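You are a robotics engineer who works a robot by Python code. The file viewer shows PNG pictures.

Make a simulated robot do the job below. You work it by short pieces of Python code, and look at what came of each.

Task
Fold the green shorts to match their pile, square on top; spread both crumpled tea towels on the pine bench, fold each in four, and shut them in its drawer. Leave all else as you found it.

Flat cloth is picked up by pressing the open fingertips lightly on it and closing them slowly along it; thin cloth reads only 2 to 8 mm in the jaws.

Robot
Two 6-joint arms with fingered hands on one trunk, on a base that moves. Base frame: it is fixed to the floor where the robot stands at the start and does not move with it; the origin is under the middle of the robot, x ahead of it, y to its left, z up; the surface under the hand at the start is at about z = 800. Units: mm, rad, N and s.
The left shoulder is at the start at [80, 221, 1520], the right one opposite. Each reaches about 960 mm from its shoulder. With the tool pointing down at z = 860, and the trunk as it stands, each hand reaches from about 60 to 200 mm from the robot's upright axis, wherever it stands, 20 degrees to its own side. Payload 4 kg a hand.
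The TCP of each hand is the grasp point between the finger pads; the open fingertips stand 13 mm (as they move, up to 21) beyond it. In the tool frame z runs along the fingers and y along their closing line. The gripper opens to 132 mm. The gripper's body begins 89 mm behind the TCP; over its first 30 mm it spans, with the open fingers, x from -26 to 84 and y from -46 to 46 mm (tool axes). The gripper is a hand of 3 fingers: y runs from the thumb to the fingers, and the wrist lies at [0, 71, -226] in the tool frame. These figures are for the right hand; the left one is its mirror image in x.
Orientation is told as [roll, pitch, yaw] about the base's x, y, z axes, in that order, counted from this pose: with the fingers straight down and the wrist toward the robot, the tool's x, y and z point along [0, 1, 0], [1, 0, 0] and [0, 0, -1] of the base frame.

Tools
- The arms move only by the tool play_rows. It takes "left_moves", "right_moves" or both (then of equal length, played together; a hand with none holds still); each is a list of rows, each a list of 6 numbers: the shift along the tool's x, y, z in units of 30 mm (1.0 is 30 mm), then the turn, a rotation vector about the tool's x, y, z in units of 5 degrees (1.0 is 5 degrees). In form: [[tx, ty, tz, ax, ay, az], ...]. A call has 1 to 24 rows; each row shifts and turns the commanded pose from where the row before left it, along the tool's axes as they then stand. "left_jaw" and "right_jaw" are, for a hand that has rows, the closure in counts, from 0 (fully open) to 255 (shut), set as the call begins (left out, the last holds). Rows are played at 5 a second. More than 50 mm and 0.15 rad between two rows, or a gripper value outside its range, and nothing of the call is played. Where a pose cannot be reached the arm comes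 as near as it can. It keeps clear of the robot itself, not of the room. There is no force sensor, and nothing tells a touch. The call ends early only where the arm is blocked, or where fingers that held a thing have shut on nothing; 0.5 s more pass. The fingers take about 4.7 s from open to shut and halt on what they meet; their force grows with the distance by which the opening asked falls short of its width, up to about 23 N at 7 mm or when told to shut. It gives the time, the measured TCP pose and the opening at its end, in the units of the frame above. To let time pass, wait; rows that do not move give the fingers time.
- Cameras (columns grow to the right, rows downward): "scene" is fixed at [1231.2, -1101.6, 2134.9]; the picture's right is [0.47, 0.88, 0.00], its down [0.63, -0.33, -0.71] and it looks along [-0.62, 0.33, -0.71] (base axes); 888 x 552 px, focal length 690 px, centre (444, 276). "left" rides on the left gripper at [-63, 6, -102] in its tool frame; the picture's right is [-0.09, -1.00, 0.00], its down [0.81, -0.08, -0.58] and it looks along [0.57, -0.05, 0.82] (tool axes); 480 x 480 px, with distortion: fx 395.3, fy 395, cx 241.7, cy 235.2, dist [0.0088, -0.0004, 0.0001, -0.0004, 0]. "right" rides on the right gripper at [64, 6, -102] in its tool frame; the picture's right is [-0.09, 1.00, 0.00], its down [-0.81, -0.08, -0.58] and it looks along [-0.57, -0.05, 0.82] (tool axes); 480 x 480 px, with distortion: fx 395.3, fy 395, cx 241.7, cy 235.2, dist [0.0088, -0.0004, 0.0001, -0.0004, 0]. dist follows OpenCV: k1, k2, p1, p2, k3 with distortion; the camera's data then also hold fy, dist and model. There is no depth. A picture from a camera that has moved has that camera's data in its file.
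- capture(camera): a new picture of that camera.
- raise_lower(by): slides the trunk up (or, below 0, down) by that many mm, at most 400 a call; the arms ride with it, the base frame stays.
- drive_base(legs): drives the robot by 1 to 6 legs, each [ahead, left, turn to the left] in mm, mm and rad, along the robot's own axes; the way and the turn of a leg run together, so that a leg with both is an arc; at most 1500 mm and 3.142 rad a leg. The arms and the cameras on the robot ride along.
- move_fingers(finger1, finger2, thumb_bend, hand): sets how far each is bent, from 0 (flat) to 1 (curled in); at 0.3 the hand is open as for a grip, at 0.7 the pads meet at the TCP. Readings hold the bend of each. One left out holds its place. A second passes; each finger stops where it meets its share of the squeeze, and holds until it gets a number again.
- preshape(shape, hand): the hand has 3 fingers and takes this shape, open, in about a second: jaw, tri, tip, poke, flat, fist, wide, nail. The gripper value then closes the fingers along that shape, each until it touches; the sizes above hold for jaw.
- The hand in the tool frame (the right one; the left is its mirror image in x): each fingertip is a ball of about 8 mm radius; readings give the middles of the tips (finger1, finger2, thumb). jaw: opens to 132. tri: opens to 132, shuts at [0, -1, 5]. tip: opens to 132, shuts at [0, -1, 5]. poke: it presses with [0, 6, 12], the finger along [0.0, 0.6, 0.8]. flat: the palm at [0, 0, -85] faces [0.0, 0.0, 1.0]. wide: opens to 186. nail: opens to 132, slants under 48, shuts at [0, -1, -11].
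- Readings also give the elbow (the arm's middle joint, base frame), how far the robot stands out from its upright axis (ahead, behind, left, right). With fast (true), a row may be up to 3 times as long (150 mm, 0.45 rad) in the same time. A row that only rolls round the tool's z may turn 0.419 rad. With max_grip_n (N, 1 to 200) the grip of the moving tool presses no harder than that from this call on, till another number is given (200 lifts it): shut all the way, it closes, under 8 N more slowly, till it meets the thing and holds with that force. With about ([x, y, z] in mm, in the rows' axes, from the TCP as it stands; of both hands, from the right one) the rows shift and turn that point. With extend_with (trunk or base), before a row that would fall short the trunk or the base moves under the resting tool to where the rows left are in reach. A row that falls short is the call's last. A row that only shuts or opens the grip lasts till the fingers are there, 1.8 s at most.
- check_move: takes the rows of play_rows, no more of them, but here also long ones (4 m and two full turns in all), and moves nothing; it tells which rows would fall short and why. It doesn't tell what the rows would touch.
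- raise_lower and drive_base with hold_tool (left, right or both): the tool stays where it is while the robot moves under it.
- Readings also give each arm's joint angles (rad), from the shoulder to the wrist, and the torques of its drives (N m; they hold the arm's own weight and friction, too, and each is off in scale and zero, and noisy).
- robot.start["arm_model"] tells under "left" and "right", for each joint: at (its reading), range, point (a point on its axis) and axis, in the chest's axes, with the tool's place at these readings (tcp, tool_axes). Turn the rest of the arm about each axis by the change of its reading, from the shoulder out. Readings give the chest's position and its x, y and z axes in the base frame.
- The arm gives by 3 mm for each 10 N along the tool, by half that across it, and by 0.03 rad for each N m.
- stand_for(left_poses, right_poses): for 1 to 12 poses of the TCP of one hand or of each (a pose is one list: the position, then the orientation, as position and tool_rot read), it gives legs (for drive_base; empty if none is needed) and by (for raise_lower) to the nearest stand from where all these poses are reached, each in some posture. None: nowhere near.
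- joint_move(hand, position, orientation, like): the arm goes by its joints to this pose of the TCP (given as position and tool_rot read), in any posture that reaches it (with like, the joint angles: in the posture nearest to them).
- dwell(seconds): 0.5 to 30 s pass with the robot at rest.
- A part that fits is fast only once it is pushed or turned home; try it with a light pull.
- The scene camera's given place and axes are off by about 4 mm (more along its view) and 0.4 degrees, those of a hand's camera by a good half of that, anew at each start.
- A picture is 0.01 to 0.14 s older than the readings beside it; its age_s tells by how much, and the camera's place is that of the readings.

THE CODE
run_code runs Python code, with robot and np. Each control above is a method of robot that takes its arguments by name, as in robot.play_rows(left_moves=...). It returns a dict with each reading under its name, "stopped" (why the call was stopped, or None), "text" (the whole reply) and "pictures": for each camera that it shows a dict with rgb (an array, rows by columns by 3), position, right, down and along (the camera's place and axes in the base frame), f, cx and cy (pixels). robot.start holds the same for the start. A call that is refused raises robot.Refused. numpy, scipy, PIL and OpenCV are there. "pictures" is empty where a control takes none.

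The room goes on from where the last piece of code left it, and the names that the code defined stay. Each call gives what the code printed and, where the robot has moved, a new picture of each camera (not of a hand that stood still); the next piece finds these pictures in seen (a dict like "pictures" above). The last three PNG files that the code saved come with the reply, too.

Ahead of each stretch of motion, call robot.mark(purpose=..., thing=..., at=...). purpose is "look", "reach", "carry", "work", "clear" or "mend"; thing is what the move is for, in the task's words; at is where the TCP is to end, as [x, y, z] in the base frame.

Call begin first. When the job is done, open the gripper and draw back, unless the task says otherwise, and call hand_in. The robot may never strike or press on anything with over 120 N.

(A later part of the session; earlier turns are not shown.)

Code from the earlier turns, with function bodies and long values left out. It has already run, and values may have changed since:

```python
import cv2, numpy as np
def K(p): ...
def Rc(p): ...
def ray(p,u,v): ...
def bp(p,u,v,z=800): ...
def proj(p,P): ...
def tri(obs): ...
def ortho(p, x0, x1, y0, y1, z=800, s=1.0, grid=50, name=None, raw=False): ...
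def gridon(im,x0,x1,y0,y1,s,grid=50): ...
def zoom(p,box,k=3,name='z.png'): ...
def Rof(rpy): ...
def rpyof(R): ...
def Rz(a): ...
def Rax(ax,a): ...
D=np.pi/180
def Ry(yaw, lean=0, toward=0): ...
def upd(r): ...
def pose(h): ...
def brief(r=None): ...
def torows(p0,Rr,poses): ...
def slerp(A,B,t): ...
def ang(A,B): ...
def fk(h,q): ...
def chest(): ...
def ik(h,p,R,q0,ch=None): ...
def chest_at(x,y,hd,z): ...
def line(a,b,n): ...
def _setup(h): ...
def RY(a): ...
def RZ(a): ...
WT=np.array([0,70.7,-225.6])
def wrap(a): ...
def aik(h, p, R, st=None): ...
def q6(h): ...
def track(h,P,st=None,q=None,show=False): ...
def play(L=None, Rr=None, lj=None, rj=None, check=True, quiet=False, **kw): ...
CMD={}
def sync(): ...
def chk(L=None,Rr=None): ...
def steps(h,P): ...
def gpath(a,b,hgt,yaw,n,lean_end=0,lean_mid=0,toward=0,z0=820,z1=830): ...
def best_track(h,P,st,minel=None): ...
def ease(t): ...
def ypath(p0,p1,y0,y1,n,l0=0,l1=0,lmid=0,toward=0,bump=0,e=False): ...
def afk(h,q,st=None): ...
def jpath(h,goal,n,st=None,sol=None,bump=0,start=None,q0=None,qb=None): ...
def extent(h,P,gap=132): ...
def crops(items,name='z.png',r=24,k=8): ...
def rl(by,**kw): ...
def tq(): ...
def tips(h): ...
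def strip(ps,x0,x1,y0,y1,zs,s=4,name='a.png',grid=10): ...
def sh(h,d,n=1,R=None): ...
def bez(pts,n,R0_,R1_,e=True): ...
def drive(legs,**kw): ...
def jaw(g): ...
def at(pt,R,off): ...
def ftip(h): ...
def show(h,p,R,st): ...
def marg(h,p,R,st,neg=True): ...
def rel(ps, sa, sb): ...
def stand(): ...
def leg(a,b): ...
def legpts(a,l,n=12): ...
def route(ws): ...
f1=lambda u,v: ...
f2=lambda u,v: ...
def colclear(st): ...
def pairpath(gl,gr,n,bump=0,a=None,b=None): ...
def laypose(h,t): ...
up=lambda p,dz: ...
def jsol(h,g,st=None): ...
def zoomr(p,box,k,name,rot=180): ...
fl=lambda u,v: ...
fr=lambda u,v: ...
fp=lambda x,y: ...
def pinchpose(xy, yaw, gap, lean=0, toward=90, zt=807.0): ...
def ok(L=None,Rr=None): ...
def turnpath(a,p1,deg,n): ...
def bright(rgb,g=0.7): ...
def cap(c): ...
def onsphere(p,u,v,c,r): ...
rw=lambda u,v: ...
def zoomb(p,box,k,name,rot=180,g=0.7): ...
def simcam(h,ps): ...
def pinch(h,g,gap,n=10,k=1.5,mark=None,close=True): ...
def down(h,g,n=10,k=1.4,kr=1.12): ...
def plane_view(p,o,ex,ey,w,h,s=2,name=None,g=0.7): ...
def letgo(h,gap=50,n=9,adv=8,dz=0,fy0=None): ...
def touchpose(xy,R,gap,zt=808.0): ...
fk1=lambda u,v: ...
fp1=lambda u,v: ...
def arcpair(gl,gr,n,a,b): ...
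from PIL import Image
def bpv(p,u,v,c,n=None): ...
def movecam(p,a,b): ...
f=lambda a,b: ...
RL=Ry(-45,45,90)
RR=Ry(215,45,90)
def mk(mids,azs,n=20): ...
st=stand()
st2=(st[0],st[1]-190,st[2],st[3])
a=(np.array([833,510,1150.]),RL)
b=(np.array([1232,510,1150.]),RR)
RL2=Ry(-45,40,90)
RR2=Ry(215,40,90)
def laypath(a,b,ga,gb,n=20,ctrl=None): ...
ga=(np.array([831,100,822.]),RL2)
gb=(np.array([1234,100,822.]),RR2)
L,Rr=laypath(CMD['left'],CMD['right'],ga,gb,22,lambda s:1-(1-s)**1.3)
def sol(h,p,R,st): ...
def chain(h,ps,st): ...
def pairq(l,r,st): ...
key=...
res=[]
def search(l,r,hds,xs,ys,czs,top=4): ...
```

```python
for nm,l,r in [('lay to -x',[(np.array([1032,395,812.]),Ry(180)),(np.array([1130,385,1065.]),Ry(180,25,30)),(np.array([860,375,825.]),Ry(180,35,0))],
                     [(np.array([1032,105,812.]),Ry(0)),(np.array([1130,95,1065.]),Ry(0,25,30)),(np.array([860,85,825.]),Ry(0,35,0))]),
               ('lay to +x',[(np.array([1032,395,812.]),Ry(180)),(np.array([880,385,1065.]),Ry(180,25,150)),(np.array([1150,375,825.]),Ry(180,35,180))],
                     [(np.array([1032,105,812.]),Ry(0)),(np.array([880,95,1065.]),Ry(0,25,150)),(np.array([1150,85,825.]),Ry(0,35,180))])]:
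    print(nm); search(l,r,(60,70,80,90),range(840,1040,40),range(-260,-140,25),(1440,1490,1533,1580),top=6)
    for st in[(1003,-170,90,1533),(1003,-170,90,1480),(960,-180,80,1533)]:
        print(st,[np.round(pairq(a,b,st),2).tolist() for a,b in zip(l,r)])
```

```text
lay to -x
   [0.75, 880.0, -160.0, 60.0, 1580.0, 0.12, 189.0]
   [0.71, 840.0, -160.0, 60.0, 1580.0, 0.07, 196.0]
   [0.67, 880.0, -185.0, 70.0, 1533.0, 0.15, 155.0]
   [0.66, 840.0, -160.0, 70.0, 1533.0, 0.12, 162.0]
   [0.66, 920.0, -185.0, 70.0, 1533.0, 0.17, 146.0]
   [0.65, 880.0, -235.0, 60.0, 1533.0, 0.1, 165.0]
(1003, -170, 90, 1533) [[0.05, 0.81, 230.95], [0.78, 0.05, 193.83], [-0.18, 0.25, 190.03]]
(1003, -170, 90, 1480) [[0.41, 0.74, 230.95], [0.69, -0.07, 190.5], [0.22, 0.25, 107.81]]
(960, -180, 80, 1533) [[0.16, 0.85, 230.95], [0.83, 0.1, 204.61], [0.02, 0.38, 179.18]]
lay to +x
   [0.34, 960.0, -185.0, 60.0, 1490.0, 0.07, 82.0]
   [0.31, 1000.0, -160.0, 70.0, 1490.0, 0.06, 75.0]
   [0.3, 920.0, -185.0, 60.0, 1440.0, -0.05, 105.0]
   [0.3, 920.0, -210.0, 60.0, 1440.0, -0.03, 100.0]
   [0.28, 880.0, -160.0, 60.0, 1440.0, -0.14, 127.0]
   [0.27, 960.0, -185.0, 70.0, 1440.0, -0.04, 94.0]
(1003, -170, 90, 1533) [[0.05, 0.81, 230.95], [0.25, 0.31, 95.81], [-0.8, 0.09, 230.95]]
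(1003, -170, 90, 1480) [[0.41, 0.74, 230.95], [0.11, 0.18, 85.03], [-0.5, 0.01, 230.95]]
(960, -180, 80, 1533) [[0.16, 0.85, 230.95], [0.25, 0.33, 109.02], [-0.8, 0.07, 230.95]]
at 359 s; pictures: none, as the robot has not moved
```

```python
def relpath(h,gap=34,n=7,back=(0,-1,0),adv=4,dz=0):
    # open while the lower side of the hand stays at its height; drift back along 'back'
    p,R=CMD[h]; y=R[:,1]; s=np.sign(y[2]) if abs(y[2])>0.05 else 0
    return [(p+s*y*gap/2*min(1,(i+1)/n*1.1)+np.array(back,float)*adv*(i+1)+[0,0,dz*(i+1)/n],R) for i in range(n)]
L=relpath('left',36,7,(-0.25,-1,0),4); Rr=relpath('right',36,7,(0.25,-1,0),4)
L+=[(L[-1][0]+np.array([-2,-11,1.5])*k,L[-1][1]) for k in(1,2,3)]; Rr+=[(Rr[-1][0]+np.array([2,-11,1.5])*k,Rr[-1][1]) for k in(1,2,3)]
gl=(np.array([860,70,1060.]),Ry(0,5,90)); gr=(np.array([1200,70,1060.]),Ry(180,5,90))
L2=bez([L[-1][0],L[-1][0]+[0,-35,40],gl[0]+[0,-30,-60],gl[0]],12,L[-1][1],gl[1]); R2=bez([Rr[-1][0],Rr[-1][0]+[0,-35,40],gr[0]+[0,-30,-60],gr[0]],12,Rr[-1][1],gr[1])
print(L[-1][0],track('left',L+L2),track('right',Rr+R2),steps('left',L+L2),steps('right',Rr+R2))
if ok(L+L2,Rr+R2):
    robot.mark(purpose='clear',thing='checked tea towel',at=gl[0].tolist())
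    r=play(L,Rr,lj=jaw(36),rj=jaw(36),quiet=True)
    pl=cap('left'); pr=cap('right')
    Image.fromarray(np.hstack([bright(pl['rgb'],.8)[::-1,::-1],bright(pr['rgb'],.8)[::-1,::-1]])).resize((1440,720),Image.LANCZOS).save('/tmp/lr.png')
```

```text
[805.3  48.8 834.7] (np.float64(-0.13118610635955053), np.float64(0.1499617892418228), array([-0.4, -0. ,  2.1, -0.8, -2.1, -1.5])) (np.float64(-0.05010432303509038), np.float64(0.18015720093149756), array([-0.3, -0.1,  2.1, -0.8, -2.1, -1.6])) (np.float64(25.681969461741556), np.float64(0.0820953055467616)) (np.float64(26.05413377460564), np.float64(0.07142228646771824))
left hand would fall short: row 21, 22 (row 21: joint 5 at its end (1 is at the shoulder); short by 9.0 mm and 0.035 rad; no clear posture reaches the last pose from here; it does with the base -71.0 mm ahead and -71.0 to the left
right hand would fall short: row 22 (row 22: joint 5 at its end (1 is at the shoulder); short by 6.0 mm and 0.035 rad; the last pose is in reach with the trunk moved by 50.0 mm; with extend_with the robot looks for a place from wh
at 359 s; pictures: scene
```

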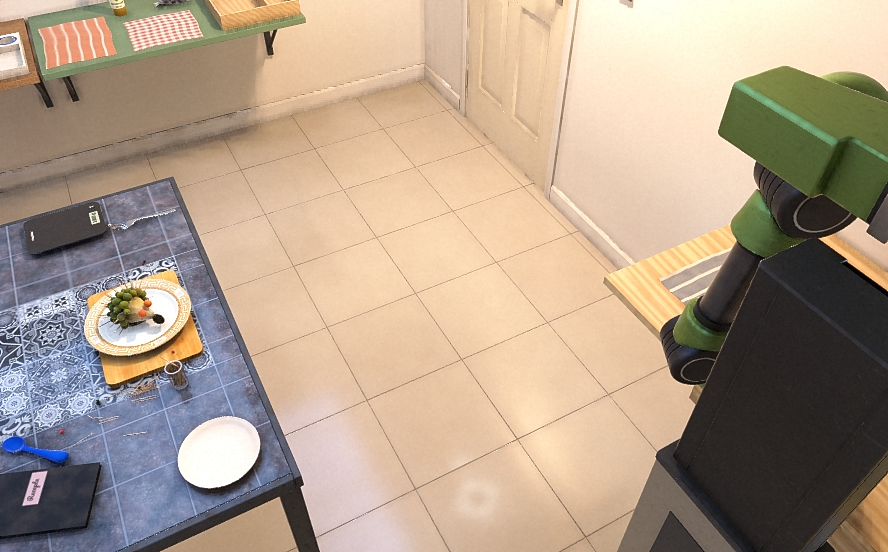

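```python
gl=(np.array([840,40,1000.]),Ry(0,6,90)); gr=(np.array([1215,40,1000.]),Ry(180,6,90))
L2=bez([L[-1][0],L[-1][0]+[0,-35,40],gl[0]+[0,-20,-60],gl[0]],10,L[-1][1],gl[1]); R2=bez([Rr[-1][0],Rr[-1][0]+[0,-35,40],gr[0]+[0,-20,-60],gr[0]],10,Rr[-1][1],gr[1])
print(track('left',L+L2),track('right',Rr+R2),steps('left',L+L2),steps('right',Rr+R2))
def lr(name='/tmp/lr.png',g=.8):
    global pl,pr
    pl=cap('left'); pr=cap('right')
    Image.fromarray(np.hstack([bright(pl['rgb'],g)[::-1,::-1],bright(pr['rgb'],g)[::-1,::-1]])).resize((1440,720),Image.LANCZOS).save(name)
if ok(L+L2,Rr+R2):
    robot.mark(purpose='clear',thing='checked tea towel',at=gl[0].tolist())
    r=play(L,Rr,lj=jaw(36),rj=jaw(36),quiet=True)
    lr()
```

```text
(np.float64(0.01825798332634143), np.float64(0.1669949187963653), array([-0.4, -0.2,  2. , -0.7, -2. , -1.4])) (np.float64(0.10872250045004583), np.float64(0.19979359583300704), array([-0.3, -0.2,  2.1, -0.7, -1.9, -1.5])) (np.float64(22.524093803077427), np.float64(0.0974984090771437)) (np.float64(23.110956976236064), np.float64(0.08451103770521701))
at 363 s; pictures: scene, right, left, lr.png
```

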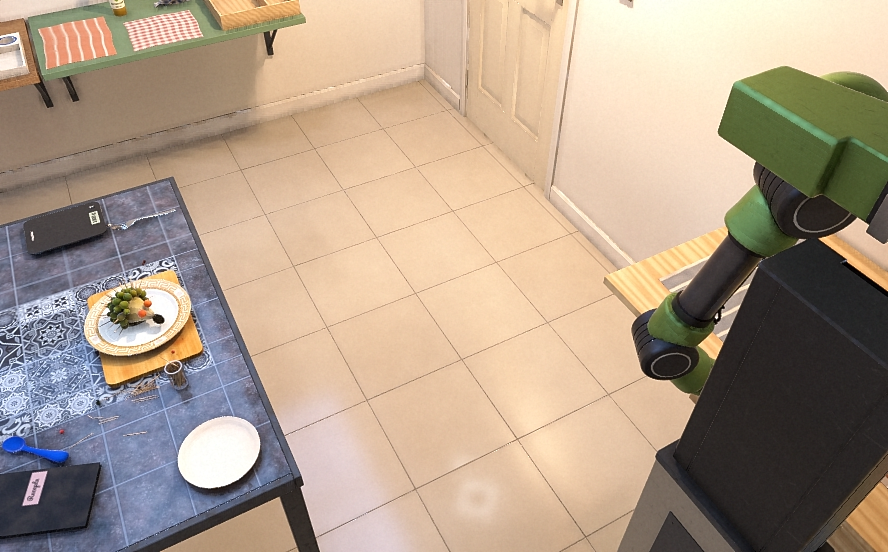

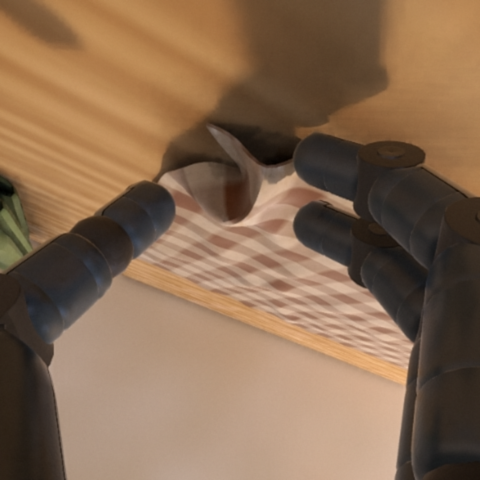

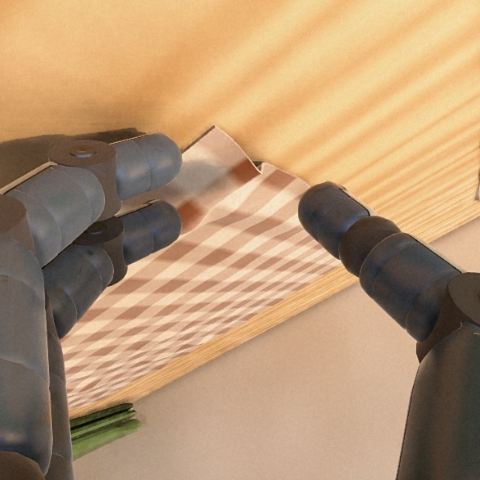

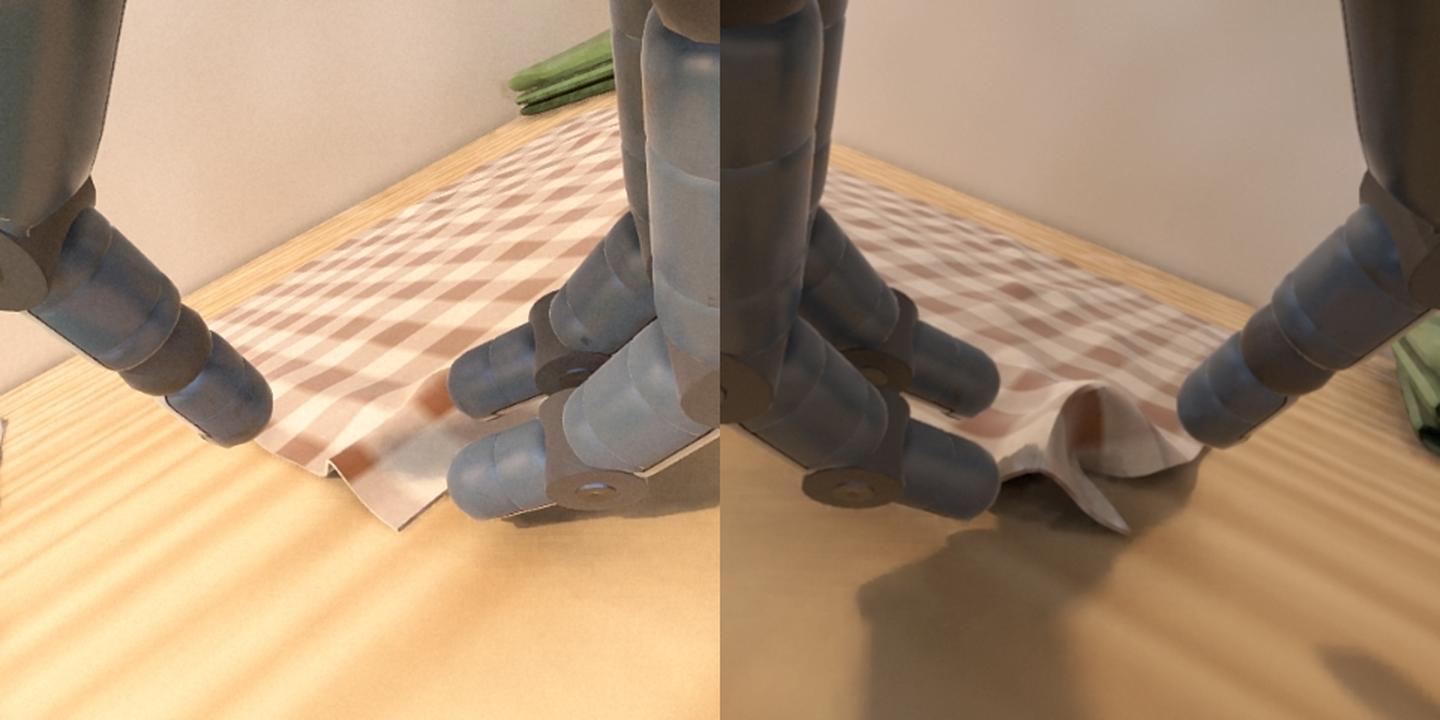

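```python
r=play(L2,R2,lj=jaw(100),rj=jaw(100))
pl=cap('left'); pr=cap('right'); ck=[pl,pr]
A=ortho(pl,720,1360,-20,500,801,1.4,raw=True); B=ortho(pr,720,1360,-20,500,801,1.4,raw=True)
M=A.copy(); M[:,A.shape[1]//2:]=B[:,A.shape[1]//2:]
Image.fromarray(gridon(M,720,1360,-20,500,1.4,50)).save('/tmp/o.png')
```

```text
left [ 839.7   39.1 1000.3] [ 5.9  0.  -0.3] gap 99.9 q [-0.43, -0.16, 0.0, 2.04, -0.75, -1.99, -1.4]
right [1215.4   38.2  999.5] [  -6.2    0.1 -179.8] gap 99.6 q [-0.27, -0.22, 0.0, 2.09, -0.74, -1.89, -1.49]
base [1002.8, -351.4, 1.58] chest [1005.5, -349.3, 1533.1] t 365.5
left err [-0.3 -0.9  0.3] ang 0.005
right err [ 0.4 -1.8 -0.5] ang 0.005
at 365 s; pictures: scene, right, left, o.png
```

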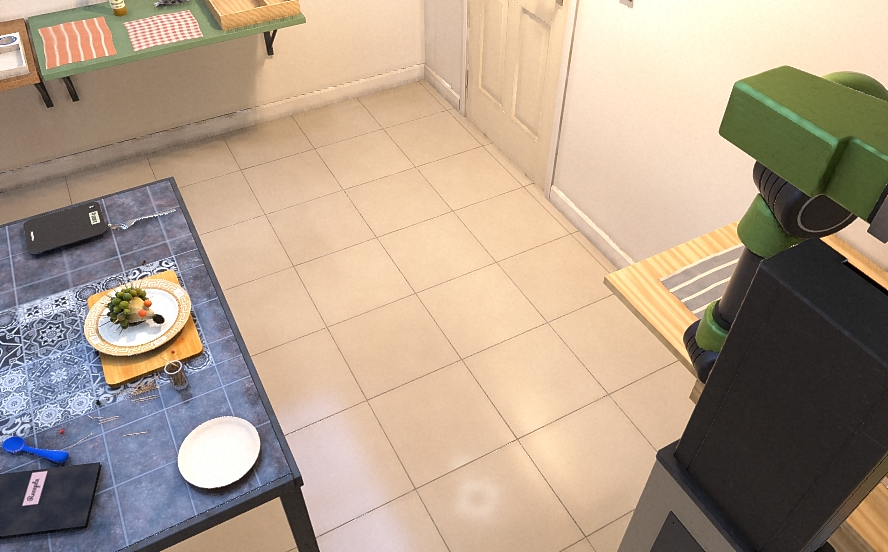

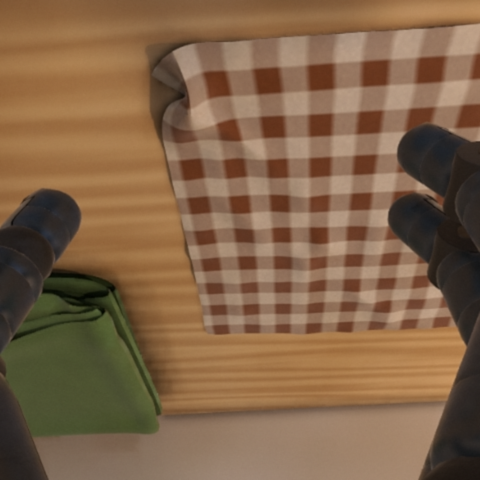

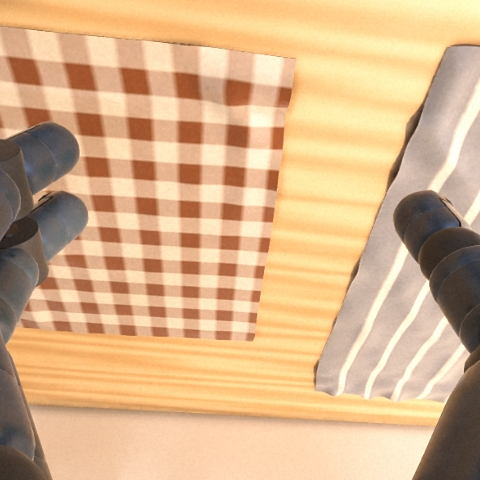

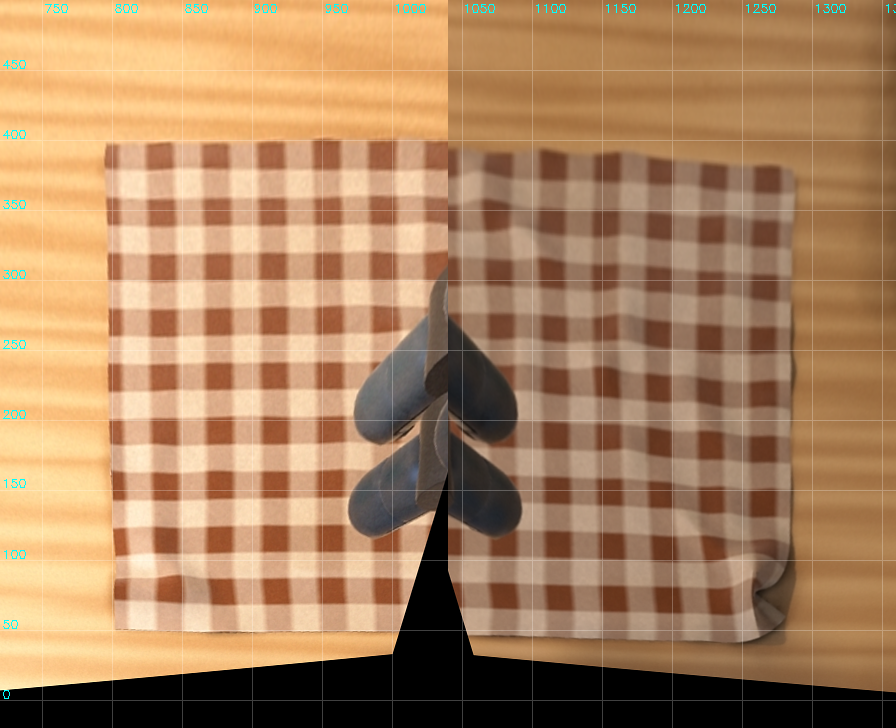

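```python
zoomb(pr,(130,20,260,160),7,'/tmp/z.png',g=0.6)
ortho(dict(pr,rgb=bright(pr['rgb'],0.6)),1190,1320,10,150,803,6,grid=10,name='/tmp/o.png')
print(pr['position'])
```

```text
[1209.4  -35.5 1093.7]
at 365 s; pictures: z.png, o.png
```

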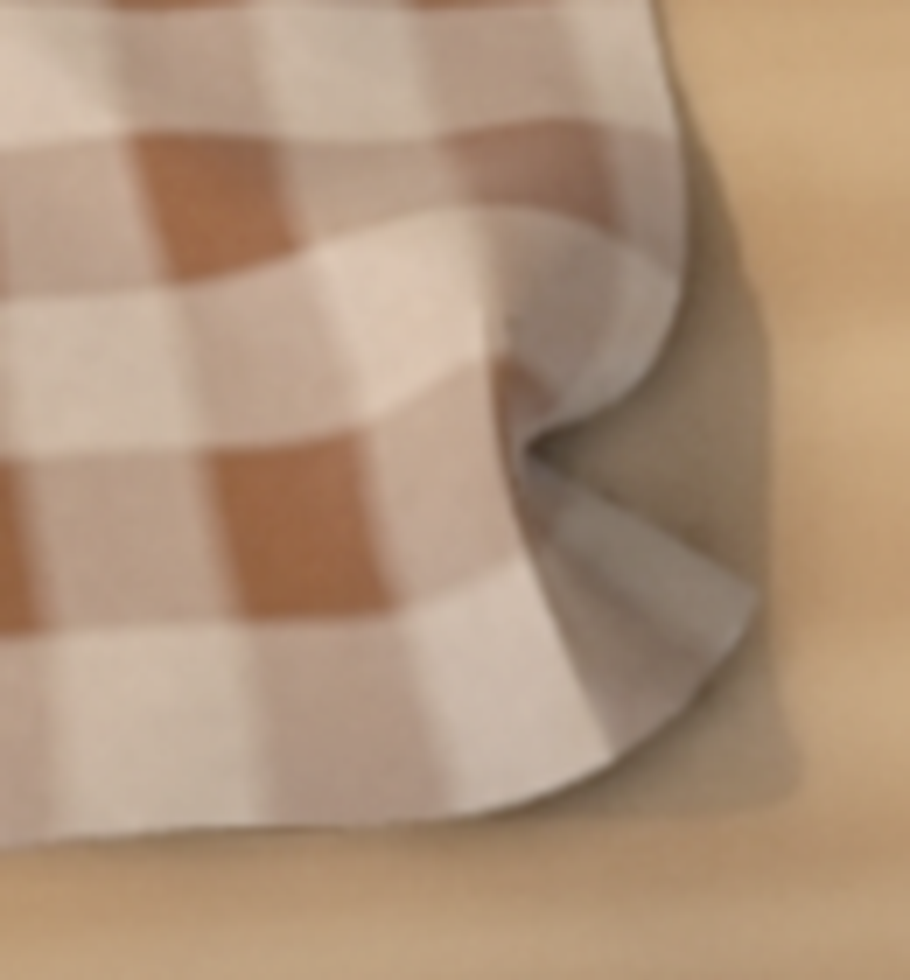

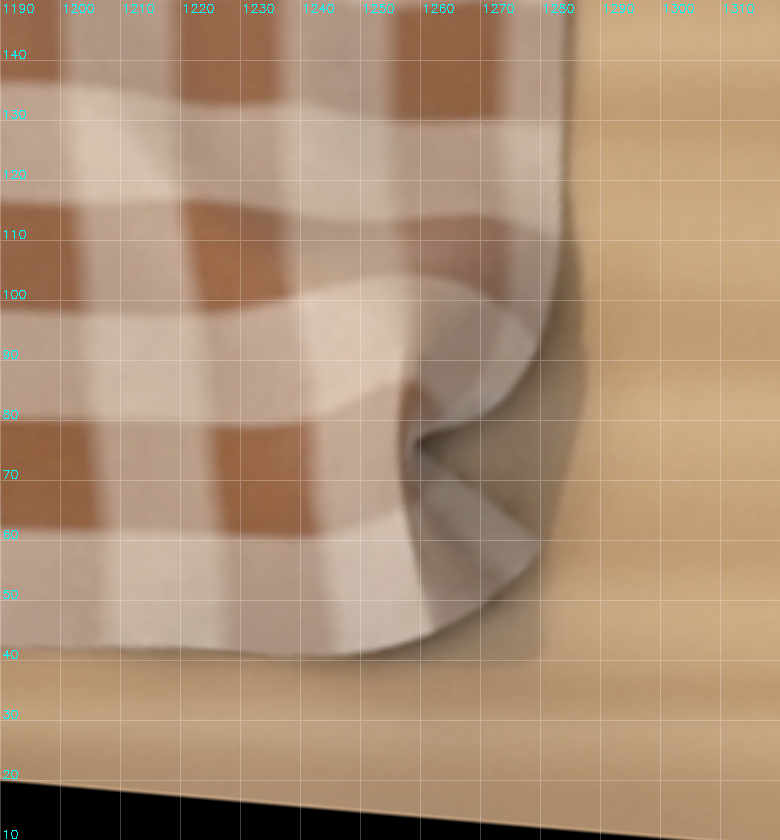

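```python
for ll,tl,lr_,tr in[(30,20,30,20),(28,35,28,0),(25,30,35,30)]:
  l=[(np.array([1041,368,812.]),Ry(180)),(np.array([1110,390,1055.]),Ry(180,25,40)),(np.array([975,380,935.]),Ry(180,ll,tl+10)),(np.array([850,365,825.]),Ry(180,ll,tl))]
  r_=[(np.array([1041,74,812.]),Ry(0)),(np.array([1110,96,1055.]),Ry(0,30,40)),(np.array([975,86,935.]),Ry(0,lr_,tr+10)),(np.array([850,71,825.]),Ry(0,lr_,tr))]
  print(ll,tl,lr_,tr); search(l,r_,(65,70,75,80,85),range(860,1020,30),range(-260,-140,20),(1500,1533,1570),top=4)
```

```text
30 20 30 20
   [0.82, 920.0, -180.0, 65.0, 1570.0, 0.29, 160.0]
   [0.81, 950.0, -180.0, 70.0, 1570.0, 0.27, 163.0]
   [0.81, 950.0, -180.0, 65.0, 1570.0, 0.31, 154.0]
   [0.78, 860.0, -160.0, 65.0, 1570.0, 0.2, 175.0]
28 35 28 0
   [0.68, 920.0, -180.0, 65.0, 1570.0, 0.29, 118.0]
   [0.67, 860.0, -160.0, 65.0, 1570.0, 0.2, 141.0]
   [0.66, 890.0, -160.0, 65.0, 1570.0, 0.24, 127.0]
   [0.66, 950.0, -180.0, 70.0, 1570.0, 0.27, 116.0]
25 30 35 30
   [0.82, 920.0, -180.0, 65.0, 1570.0, 0.29, 159.0]
   [0.82, 950.0, -180.0, 65.0, 1570.0, 0.31, 156.0]
   [0.8, 950.0, -180.0, 70.0, 1570.0, 0.27, 160.0]
   [0.8, 950.0, -200.0, 65.0, 1570.0, 0.28, 154.0]
at 365 s; pictures: none, as the robot has not moved
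```

```python
l=[(np.array([1041,368,812.]),Ry(180)),(np.array([1110,390,1055.]),Ry(180,25,40)),(np.array([975,380,935.]),Ry(180,30,30)),(np.array([850,365,825.]),Ry(180,30,20))]
r_=[(np.array([1041,74,812.]),Ry(0)),(np.array([1110,96,1055.]),Ry(0,30,40)),(np.array([975,86,935.]),Ry(0,30,30)),(np.array([850,71,825.]),Ry(0,30,20))]
for cz in(1533,1570): print([np.round(pairq(a,b,(950,-180,70,cz)),2).tolist() for a,b in zip(l,r_)])
legs=route([(950,-180,70)])
robot.mark(purpose='reach',thing='checked tea towel (first fold)',at=[1041,368,812])
r=drive(legs); r=rl(37); brief()
pl=cap('left'); pr=cap('right'); ck+=[pl,pr]
A=ortho(pl,720,1360,-20,500,801,1.4,raw=True); B=ortho(pr,720,1360,-20,500,801,1.4,raw=True)
Image.fromarray(np.hstack([gridon(A,720,1360,-20,500,1.4,50),gridon(B,720,1360,-20,500,1.4,50)])).save('/tmp/o.png')
```

```text
[[0.55, 0.81, 234.93], [0.78, 0.18, 195.33], [0.73, 0.65, 156.74], [0.48, 0.41, 120.52]]
[[0.27, 0.89, 234.93], [0.87, 0.28, 199.17], [0.77, 0.65, 163.15], [0.31, 0.4, 163.08]]
[161.4  84.1  -0.4] clear 75 ymin -339
left [ 928.3  241.  1000.4] [  5.9   0.1 -20.5] gap 99.9 q [-0.43, -0.16, 0.0, 2.04, -0.75, -1.99, -1.4]
right [1280.7  110.4  999.6] [ -6.2   0.1 160. ] gap 99.6 q [-0.27, -0.22, 0.0, 2.09, -0.74, -1.89, -1.49]
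base [949.2, -180.1, 1.221] chest [949.5, -181.2, 1533.1] t 367.9
left [ 928.2  241.9 1036.4] [  5.8   0.  -20.5] gap 99.9 q [-0.43, -0.16, 0.0, 2.04, -0.75, -1.99, -1.4]
right [1280.5  111.2 1035.6] [ -6.1   0.1 160. ] gap 99.6 q [-0.27, -0.22, 0.0, 2.09, -0.74, -1.89, -1.49]
base [949.2, -180.2, 1.221] chest [949.7, -179.9, 1569.7] t 368.9
at 369 s; pictures: scene, right, left, o.png
```

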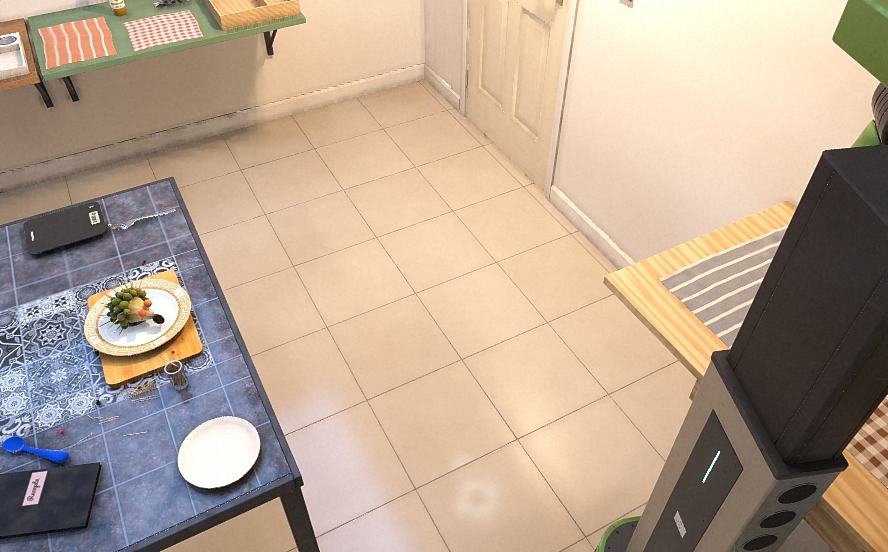

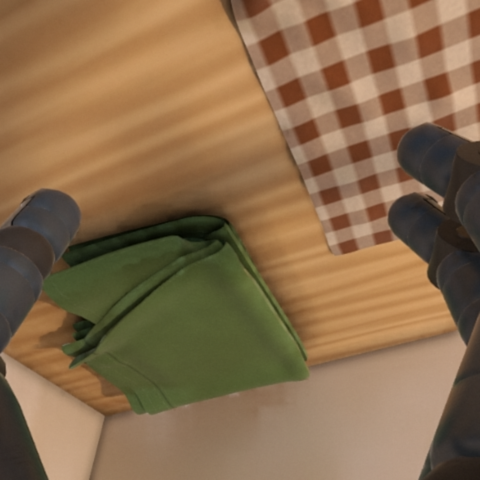

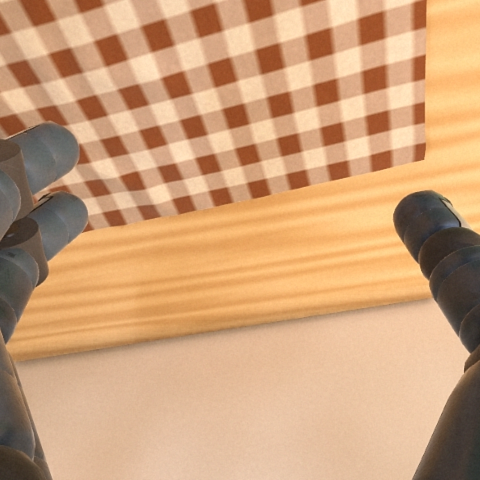

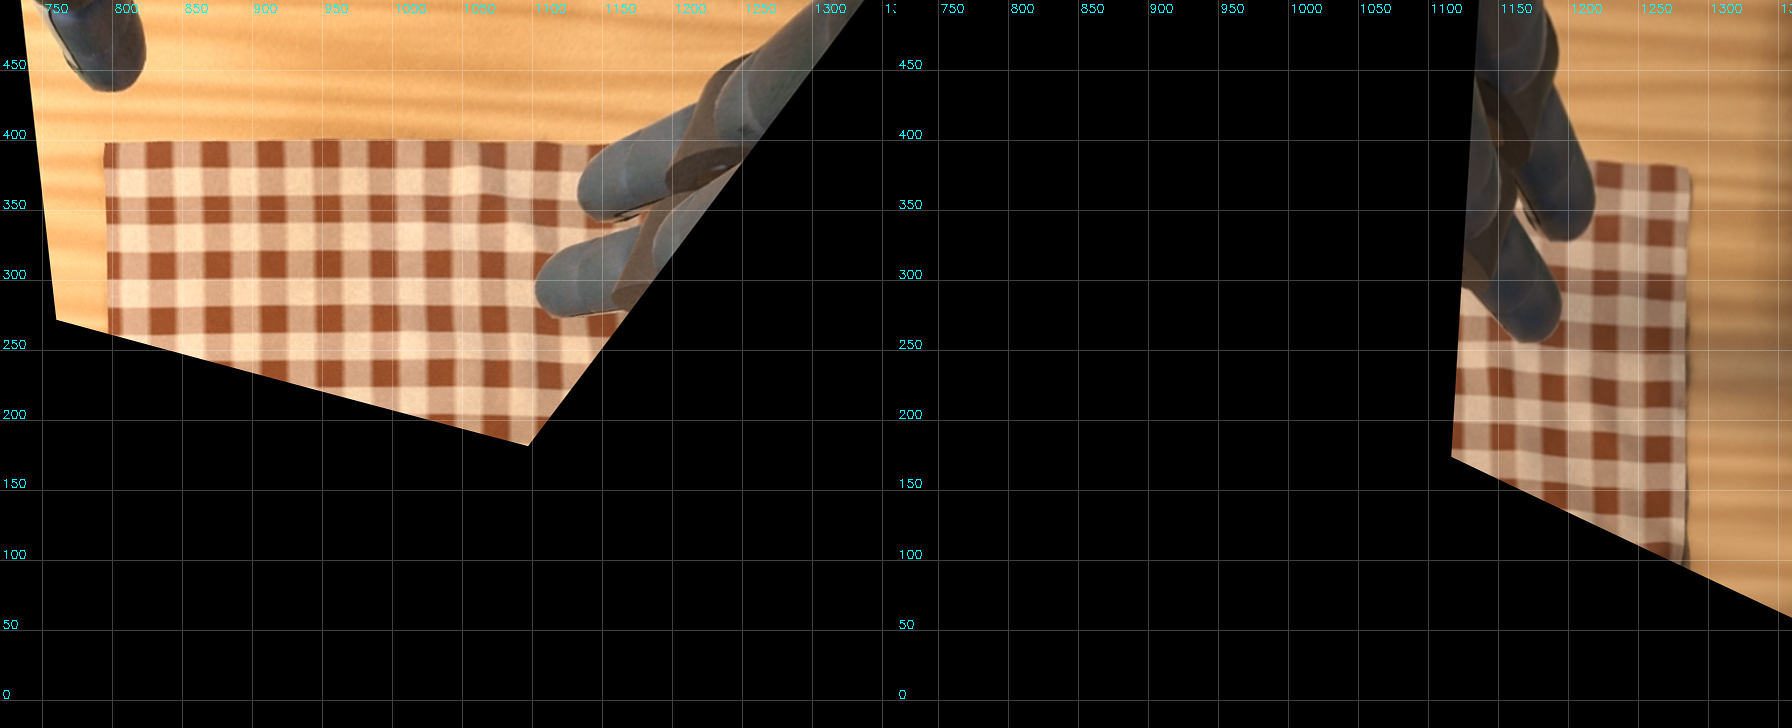

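```python
st=stand(); Rs=Ry(-15,12,165)
s0=touchpose((1222,86),Rs,44,812); s1=touchpose((1302,62),Rs,44,811.5)
hl=(np.array([1041,368,885.]),Ry(180)); hr=(np.array([1041,74,885.]),Ry(0))
L=jpath('left',hl,24,sol=jsol('left',hl))
pre=(s0[0]+[-8,2,22],Rs)
Rr=jpath('right',pre,21,sol=jsol('right',pre),bump=25)+[(s0[0]+[-6,2,10],Rs),(s0[0]+[-3,1,3],Rs),s0]
R2=[(s0[0]+(s1[0]-s0[0])*k/6,Rs) for k in range(1,7)]
R2+=bez([s1[0],s1[0]+[45,-8,45],(1150,70,900),hr[0]],12,Rs,hr[1])
print(track('left',L),track('right',Rr+R2),steps('left',L),steps('right',Rr+R2),extent('left',L,100),extent('right',Rr+R2,44))
print(min(pairq(a,b,st)[2] for a,b in zip(L+[L[-1]]*18,Rr+R2)))
print([np.round(p[0]).tolist() for p in L[::4]],[np.round(p[0]).tolist() for p in Rr[::4]])
print(ok(L,Rr))
```

```text
(np.float64(0.042752043610418955), np.float64(0.15687010025837606), array([-0.1,  0.2,  1.2,  0.7, -1.1,  1.8])) (np.float64(0.11877943799027446), np.float64(0.15756459335073178), array([-0.6, -0.3,  1.7,  0.7, -1.3,  1.7])) (np.float64(18.97673051271448), np.float64(0.19190428657599445)) (np.float64(29.19340964381193), np.float64(0.19218329014031035)) (array([855., 143., 870.]), array([1126.,  469., 1257.])) (array([956.,  13., 802.]), array([1392.,  217., 1257.]))
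203.62689451960088
[[940.0, 251.0, 1031.0], [992.0, 300.0, 1006.0], [1029.0, 354.0, 986.0], [1034.0, 396.0, 961.0], [1023.0, 406.0, 924.0], [1026.0, 386.0, 894.0]] [[1276.0, 119.0, 1030.0], [1256.0, 152.0, 1002.0], [1246.0, 173.0, 968.0], [1244.0, 162.0, 921.0], [1224.0, 126.0, 874.0], [1187.0, 95.0, 845.0]]
True
at 369 s; pictures: scene
```

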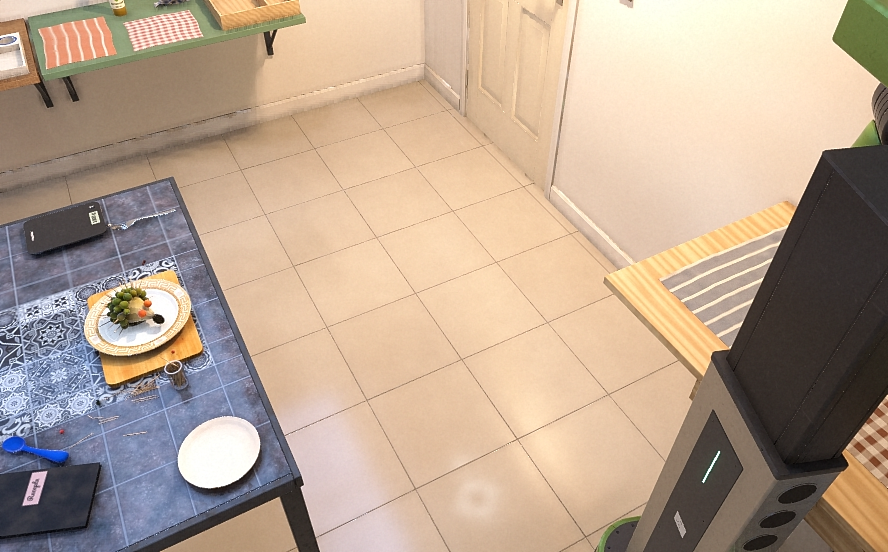

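```python
robot.mark(purpose='work',thing='checked tea towel (smooth the corner)',at=s1[0].tolist())
r=play(L,Rr,lj=jaw(44),rj=jaw(44),fast=True,quiet=True); print(pose('right')[0]-s0[0])
r=play(None,R2[:9],quiet=True)
pr=cap('right'); zoomb(pr,(0,0,480,480),2,'/tmp/z.png',rot=0,g=0.7); print(pose('right')[0])
```

```text
[-0.4  0.6 -0.3]
[1257.2   66.5  862.1]
at 377 s; pictures: scene, right, left, z.png
```

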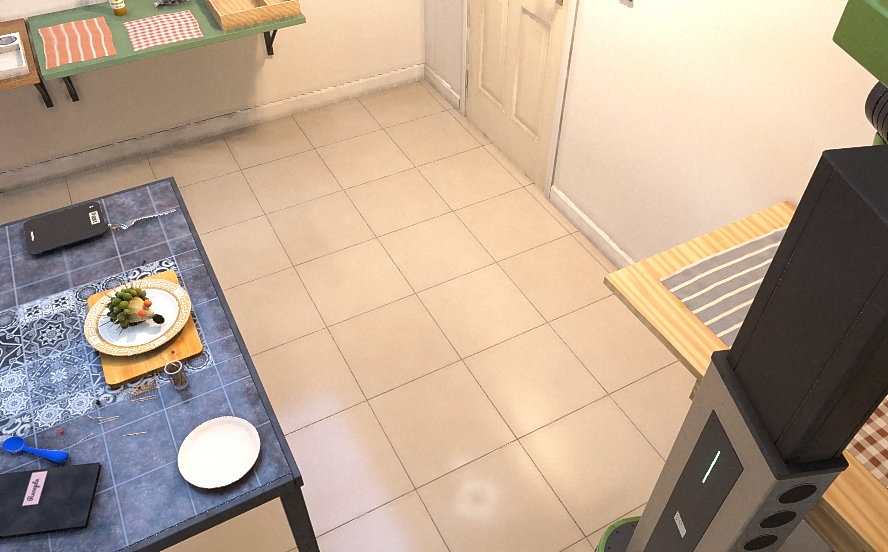

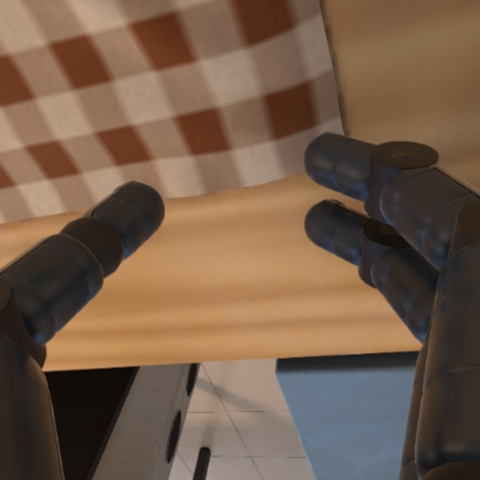

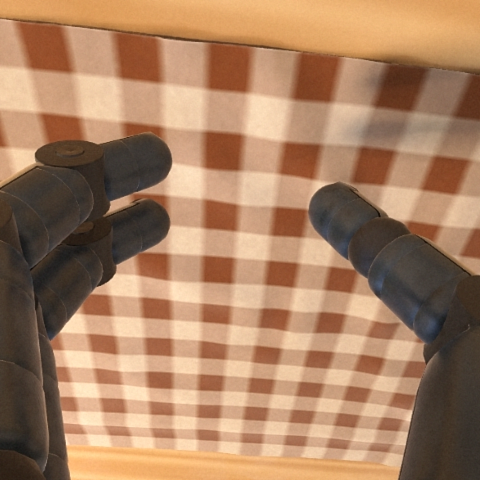

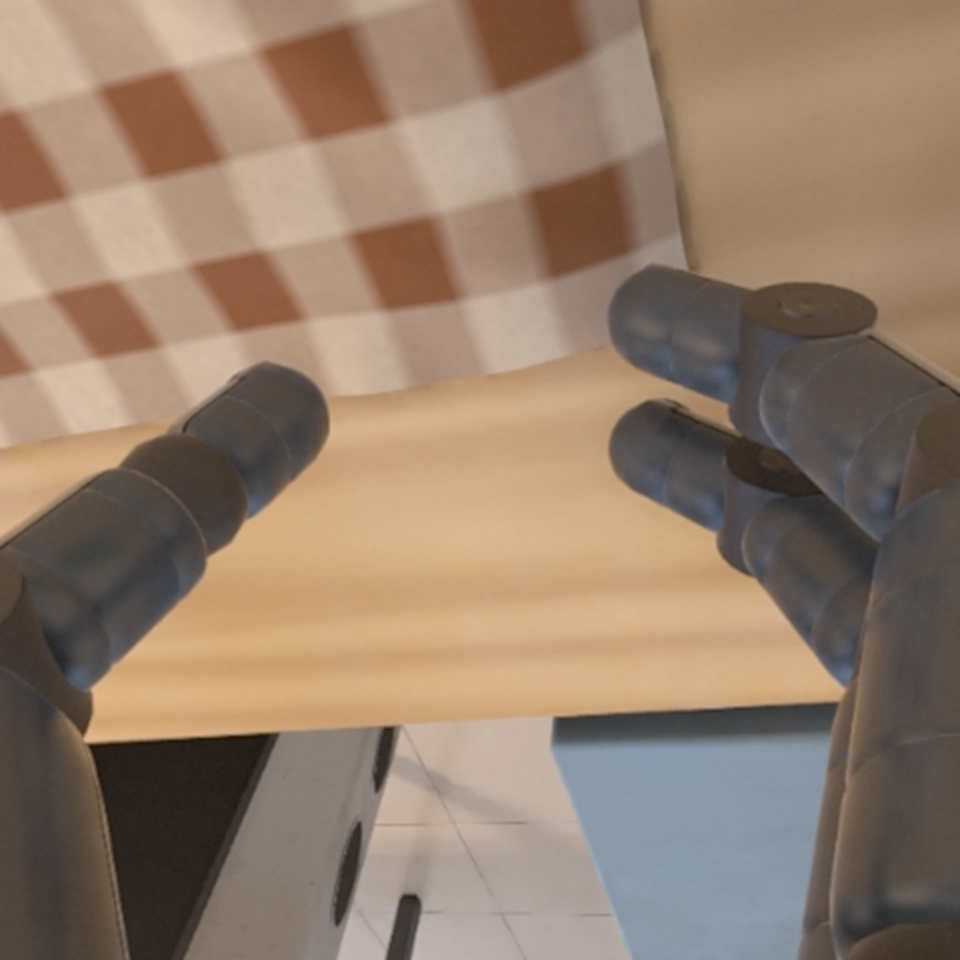

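```python
robot.mark(purpose='reach',thing='checked tea towel (first fold)',at=[1041,74,812])
r=play(None,R2[9:])
pl=cap('left'); pr=cap('right')
A=ortho(pl,960,1120,290,420,802,4.5,grid=10); B=ortho(dict(pr,rgb=bright(pr['rgb'],.7)),960,1120,20,150,802,4.5,grid=10)
Image.fromarray(np.hstack([A,B])).save('/tmp/o.png')
```

```text
left [1040.4  369.   885.4] [  0.1   0.1 179.8] gap 44.3 q [-0.13, 0.22, 0.0, 1.17, 0.69, -1.13, 1.81]
right [1040.7   75.1  885.1] [ 0.   0.1 -0.1] gap 43.7 q [-0.62, -0.29, 0.0, 1.71, 0.7, -1.28, 1.69]
base [949.2, -180.2, 1.221] chest [949.7, -179.0, 1569.7] t 379.6
right err [-0.3  1.1  0.1] ang 0.003
at 380 s; pictures: scene, right, o.png
```

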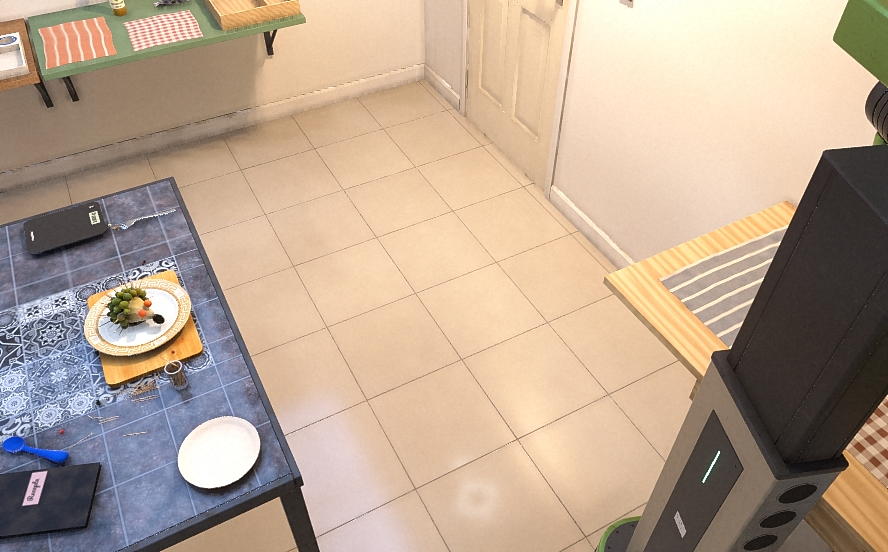

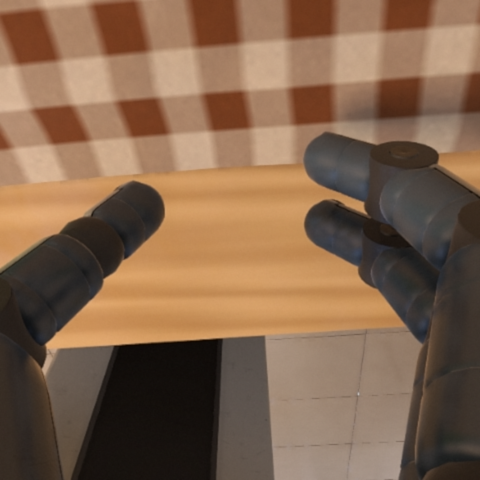

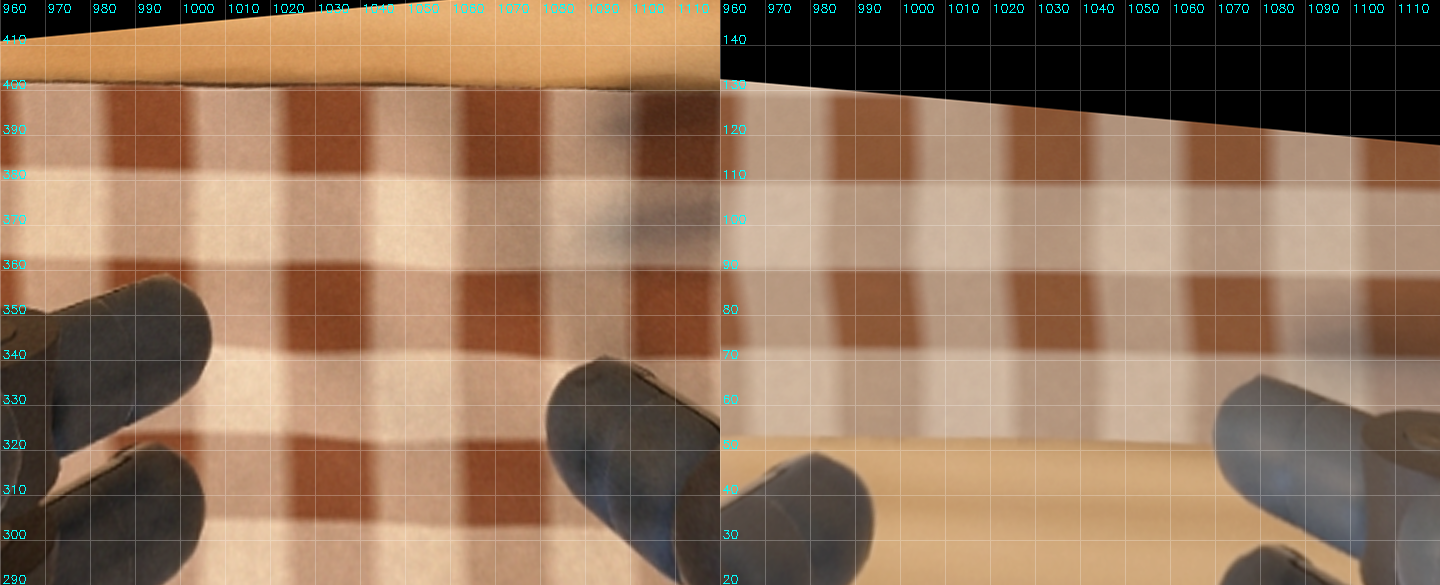

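```python
def pinch2(gl,gr,n=6,lj=None,rj=None,k=1.5):
    L=down('left',gl,n,k); Rr=down('right',gr,n,k)
    print(track('left',L)[0],track('right',Rr)[0],steps('left',L),steps('right',Rr))
    if not ok(L,Rr): return False
    play(L,Rr,lj=lj,rj=rj,quiet=True); print('touch err',pose('left')[0]-gl[0],pose('right')[0]-gr[0])
    play(sh('left',(0,0,-0.5),3),sh('right',(0,0,-0.5),3),lj=255,rj=255,quiet=True)
    print(tips('left'),tips('right')); return True
gl=pinchpose((1042,373.5),180,44); gr=pinchpose((1043.5,78),0,44)
robot.mark(purpose='reach',thing='checked tea towel (first fold)',at=gl[0].tolist())
pinch2(gl,gr); lr(g=0.7)
```

```text
0.21027857280711942 0.7380848326008458 (np.float64(19.704976249825023), np.float64(0.0021776787968406253)) (np.float64(19.69138404728523), np.float64(0.0021776787968406214))
touch err [-0.2  1.4  3.4] [-1.   0.7  3.2]
[[1039.9  387.3  811.3]
 [1038.6  363.2  810.9]
 [1045.1  374.7  812.9]] [[1046.1   91.5  809.9]
 [1045.4   68.   810. ]
 [1033.5   79.2  811.8]]
at 385 s; pictures: scene, right, left, lr.png
```

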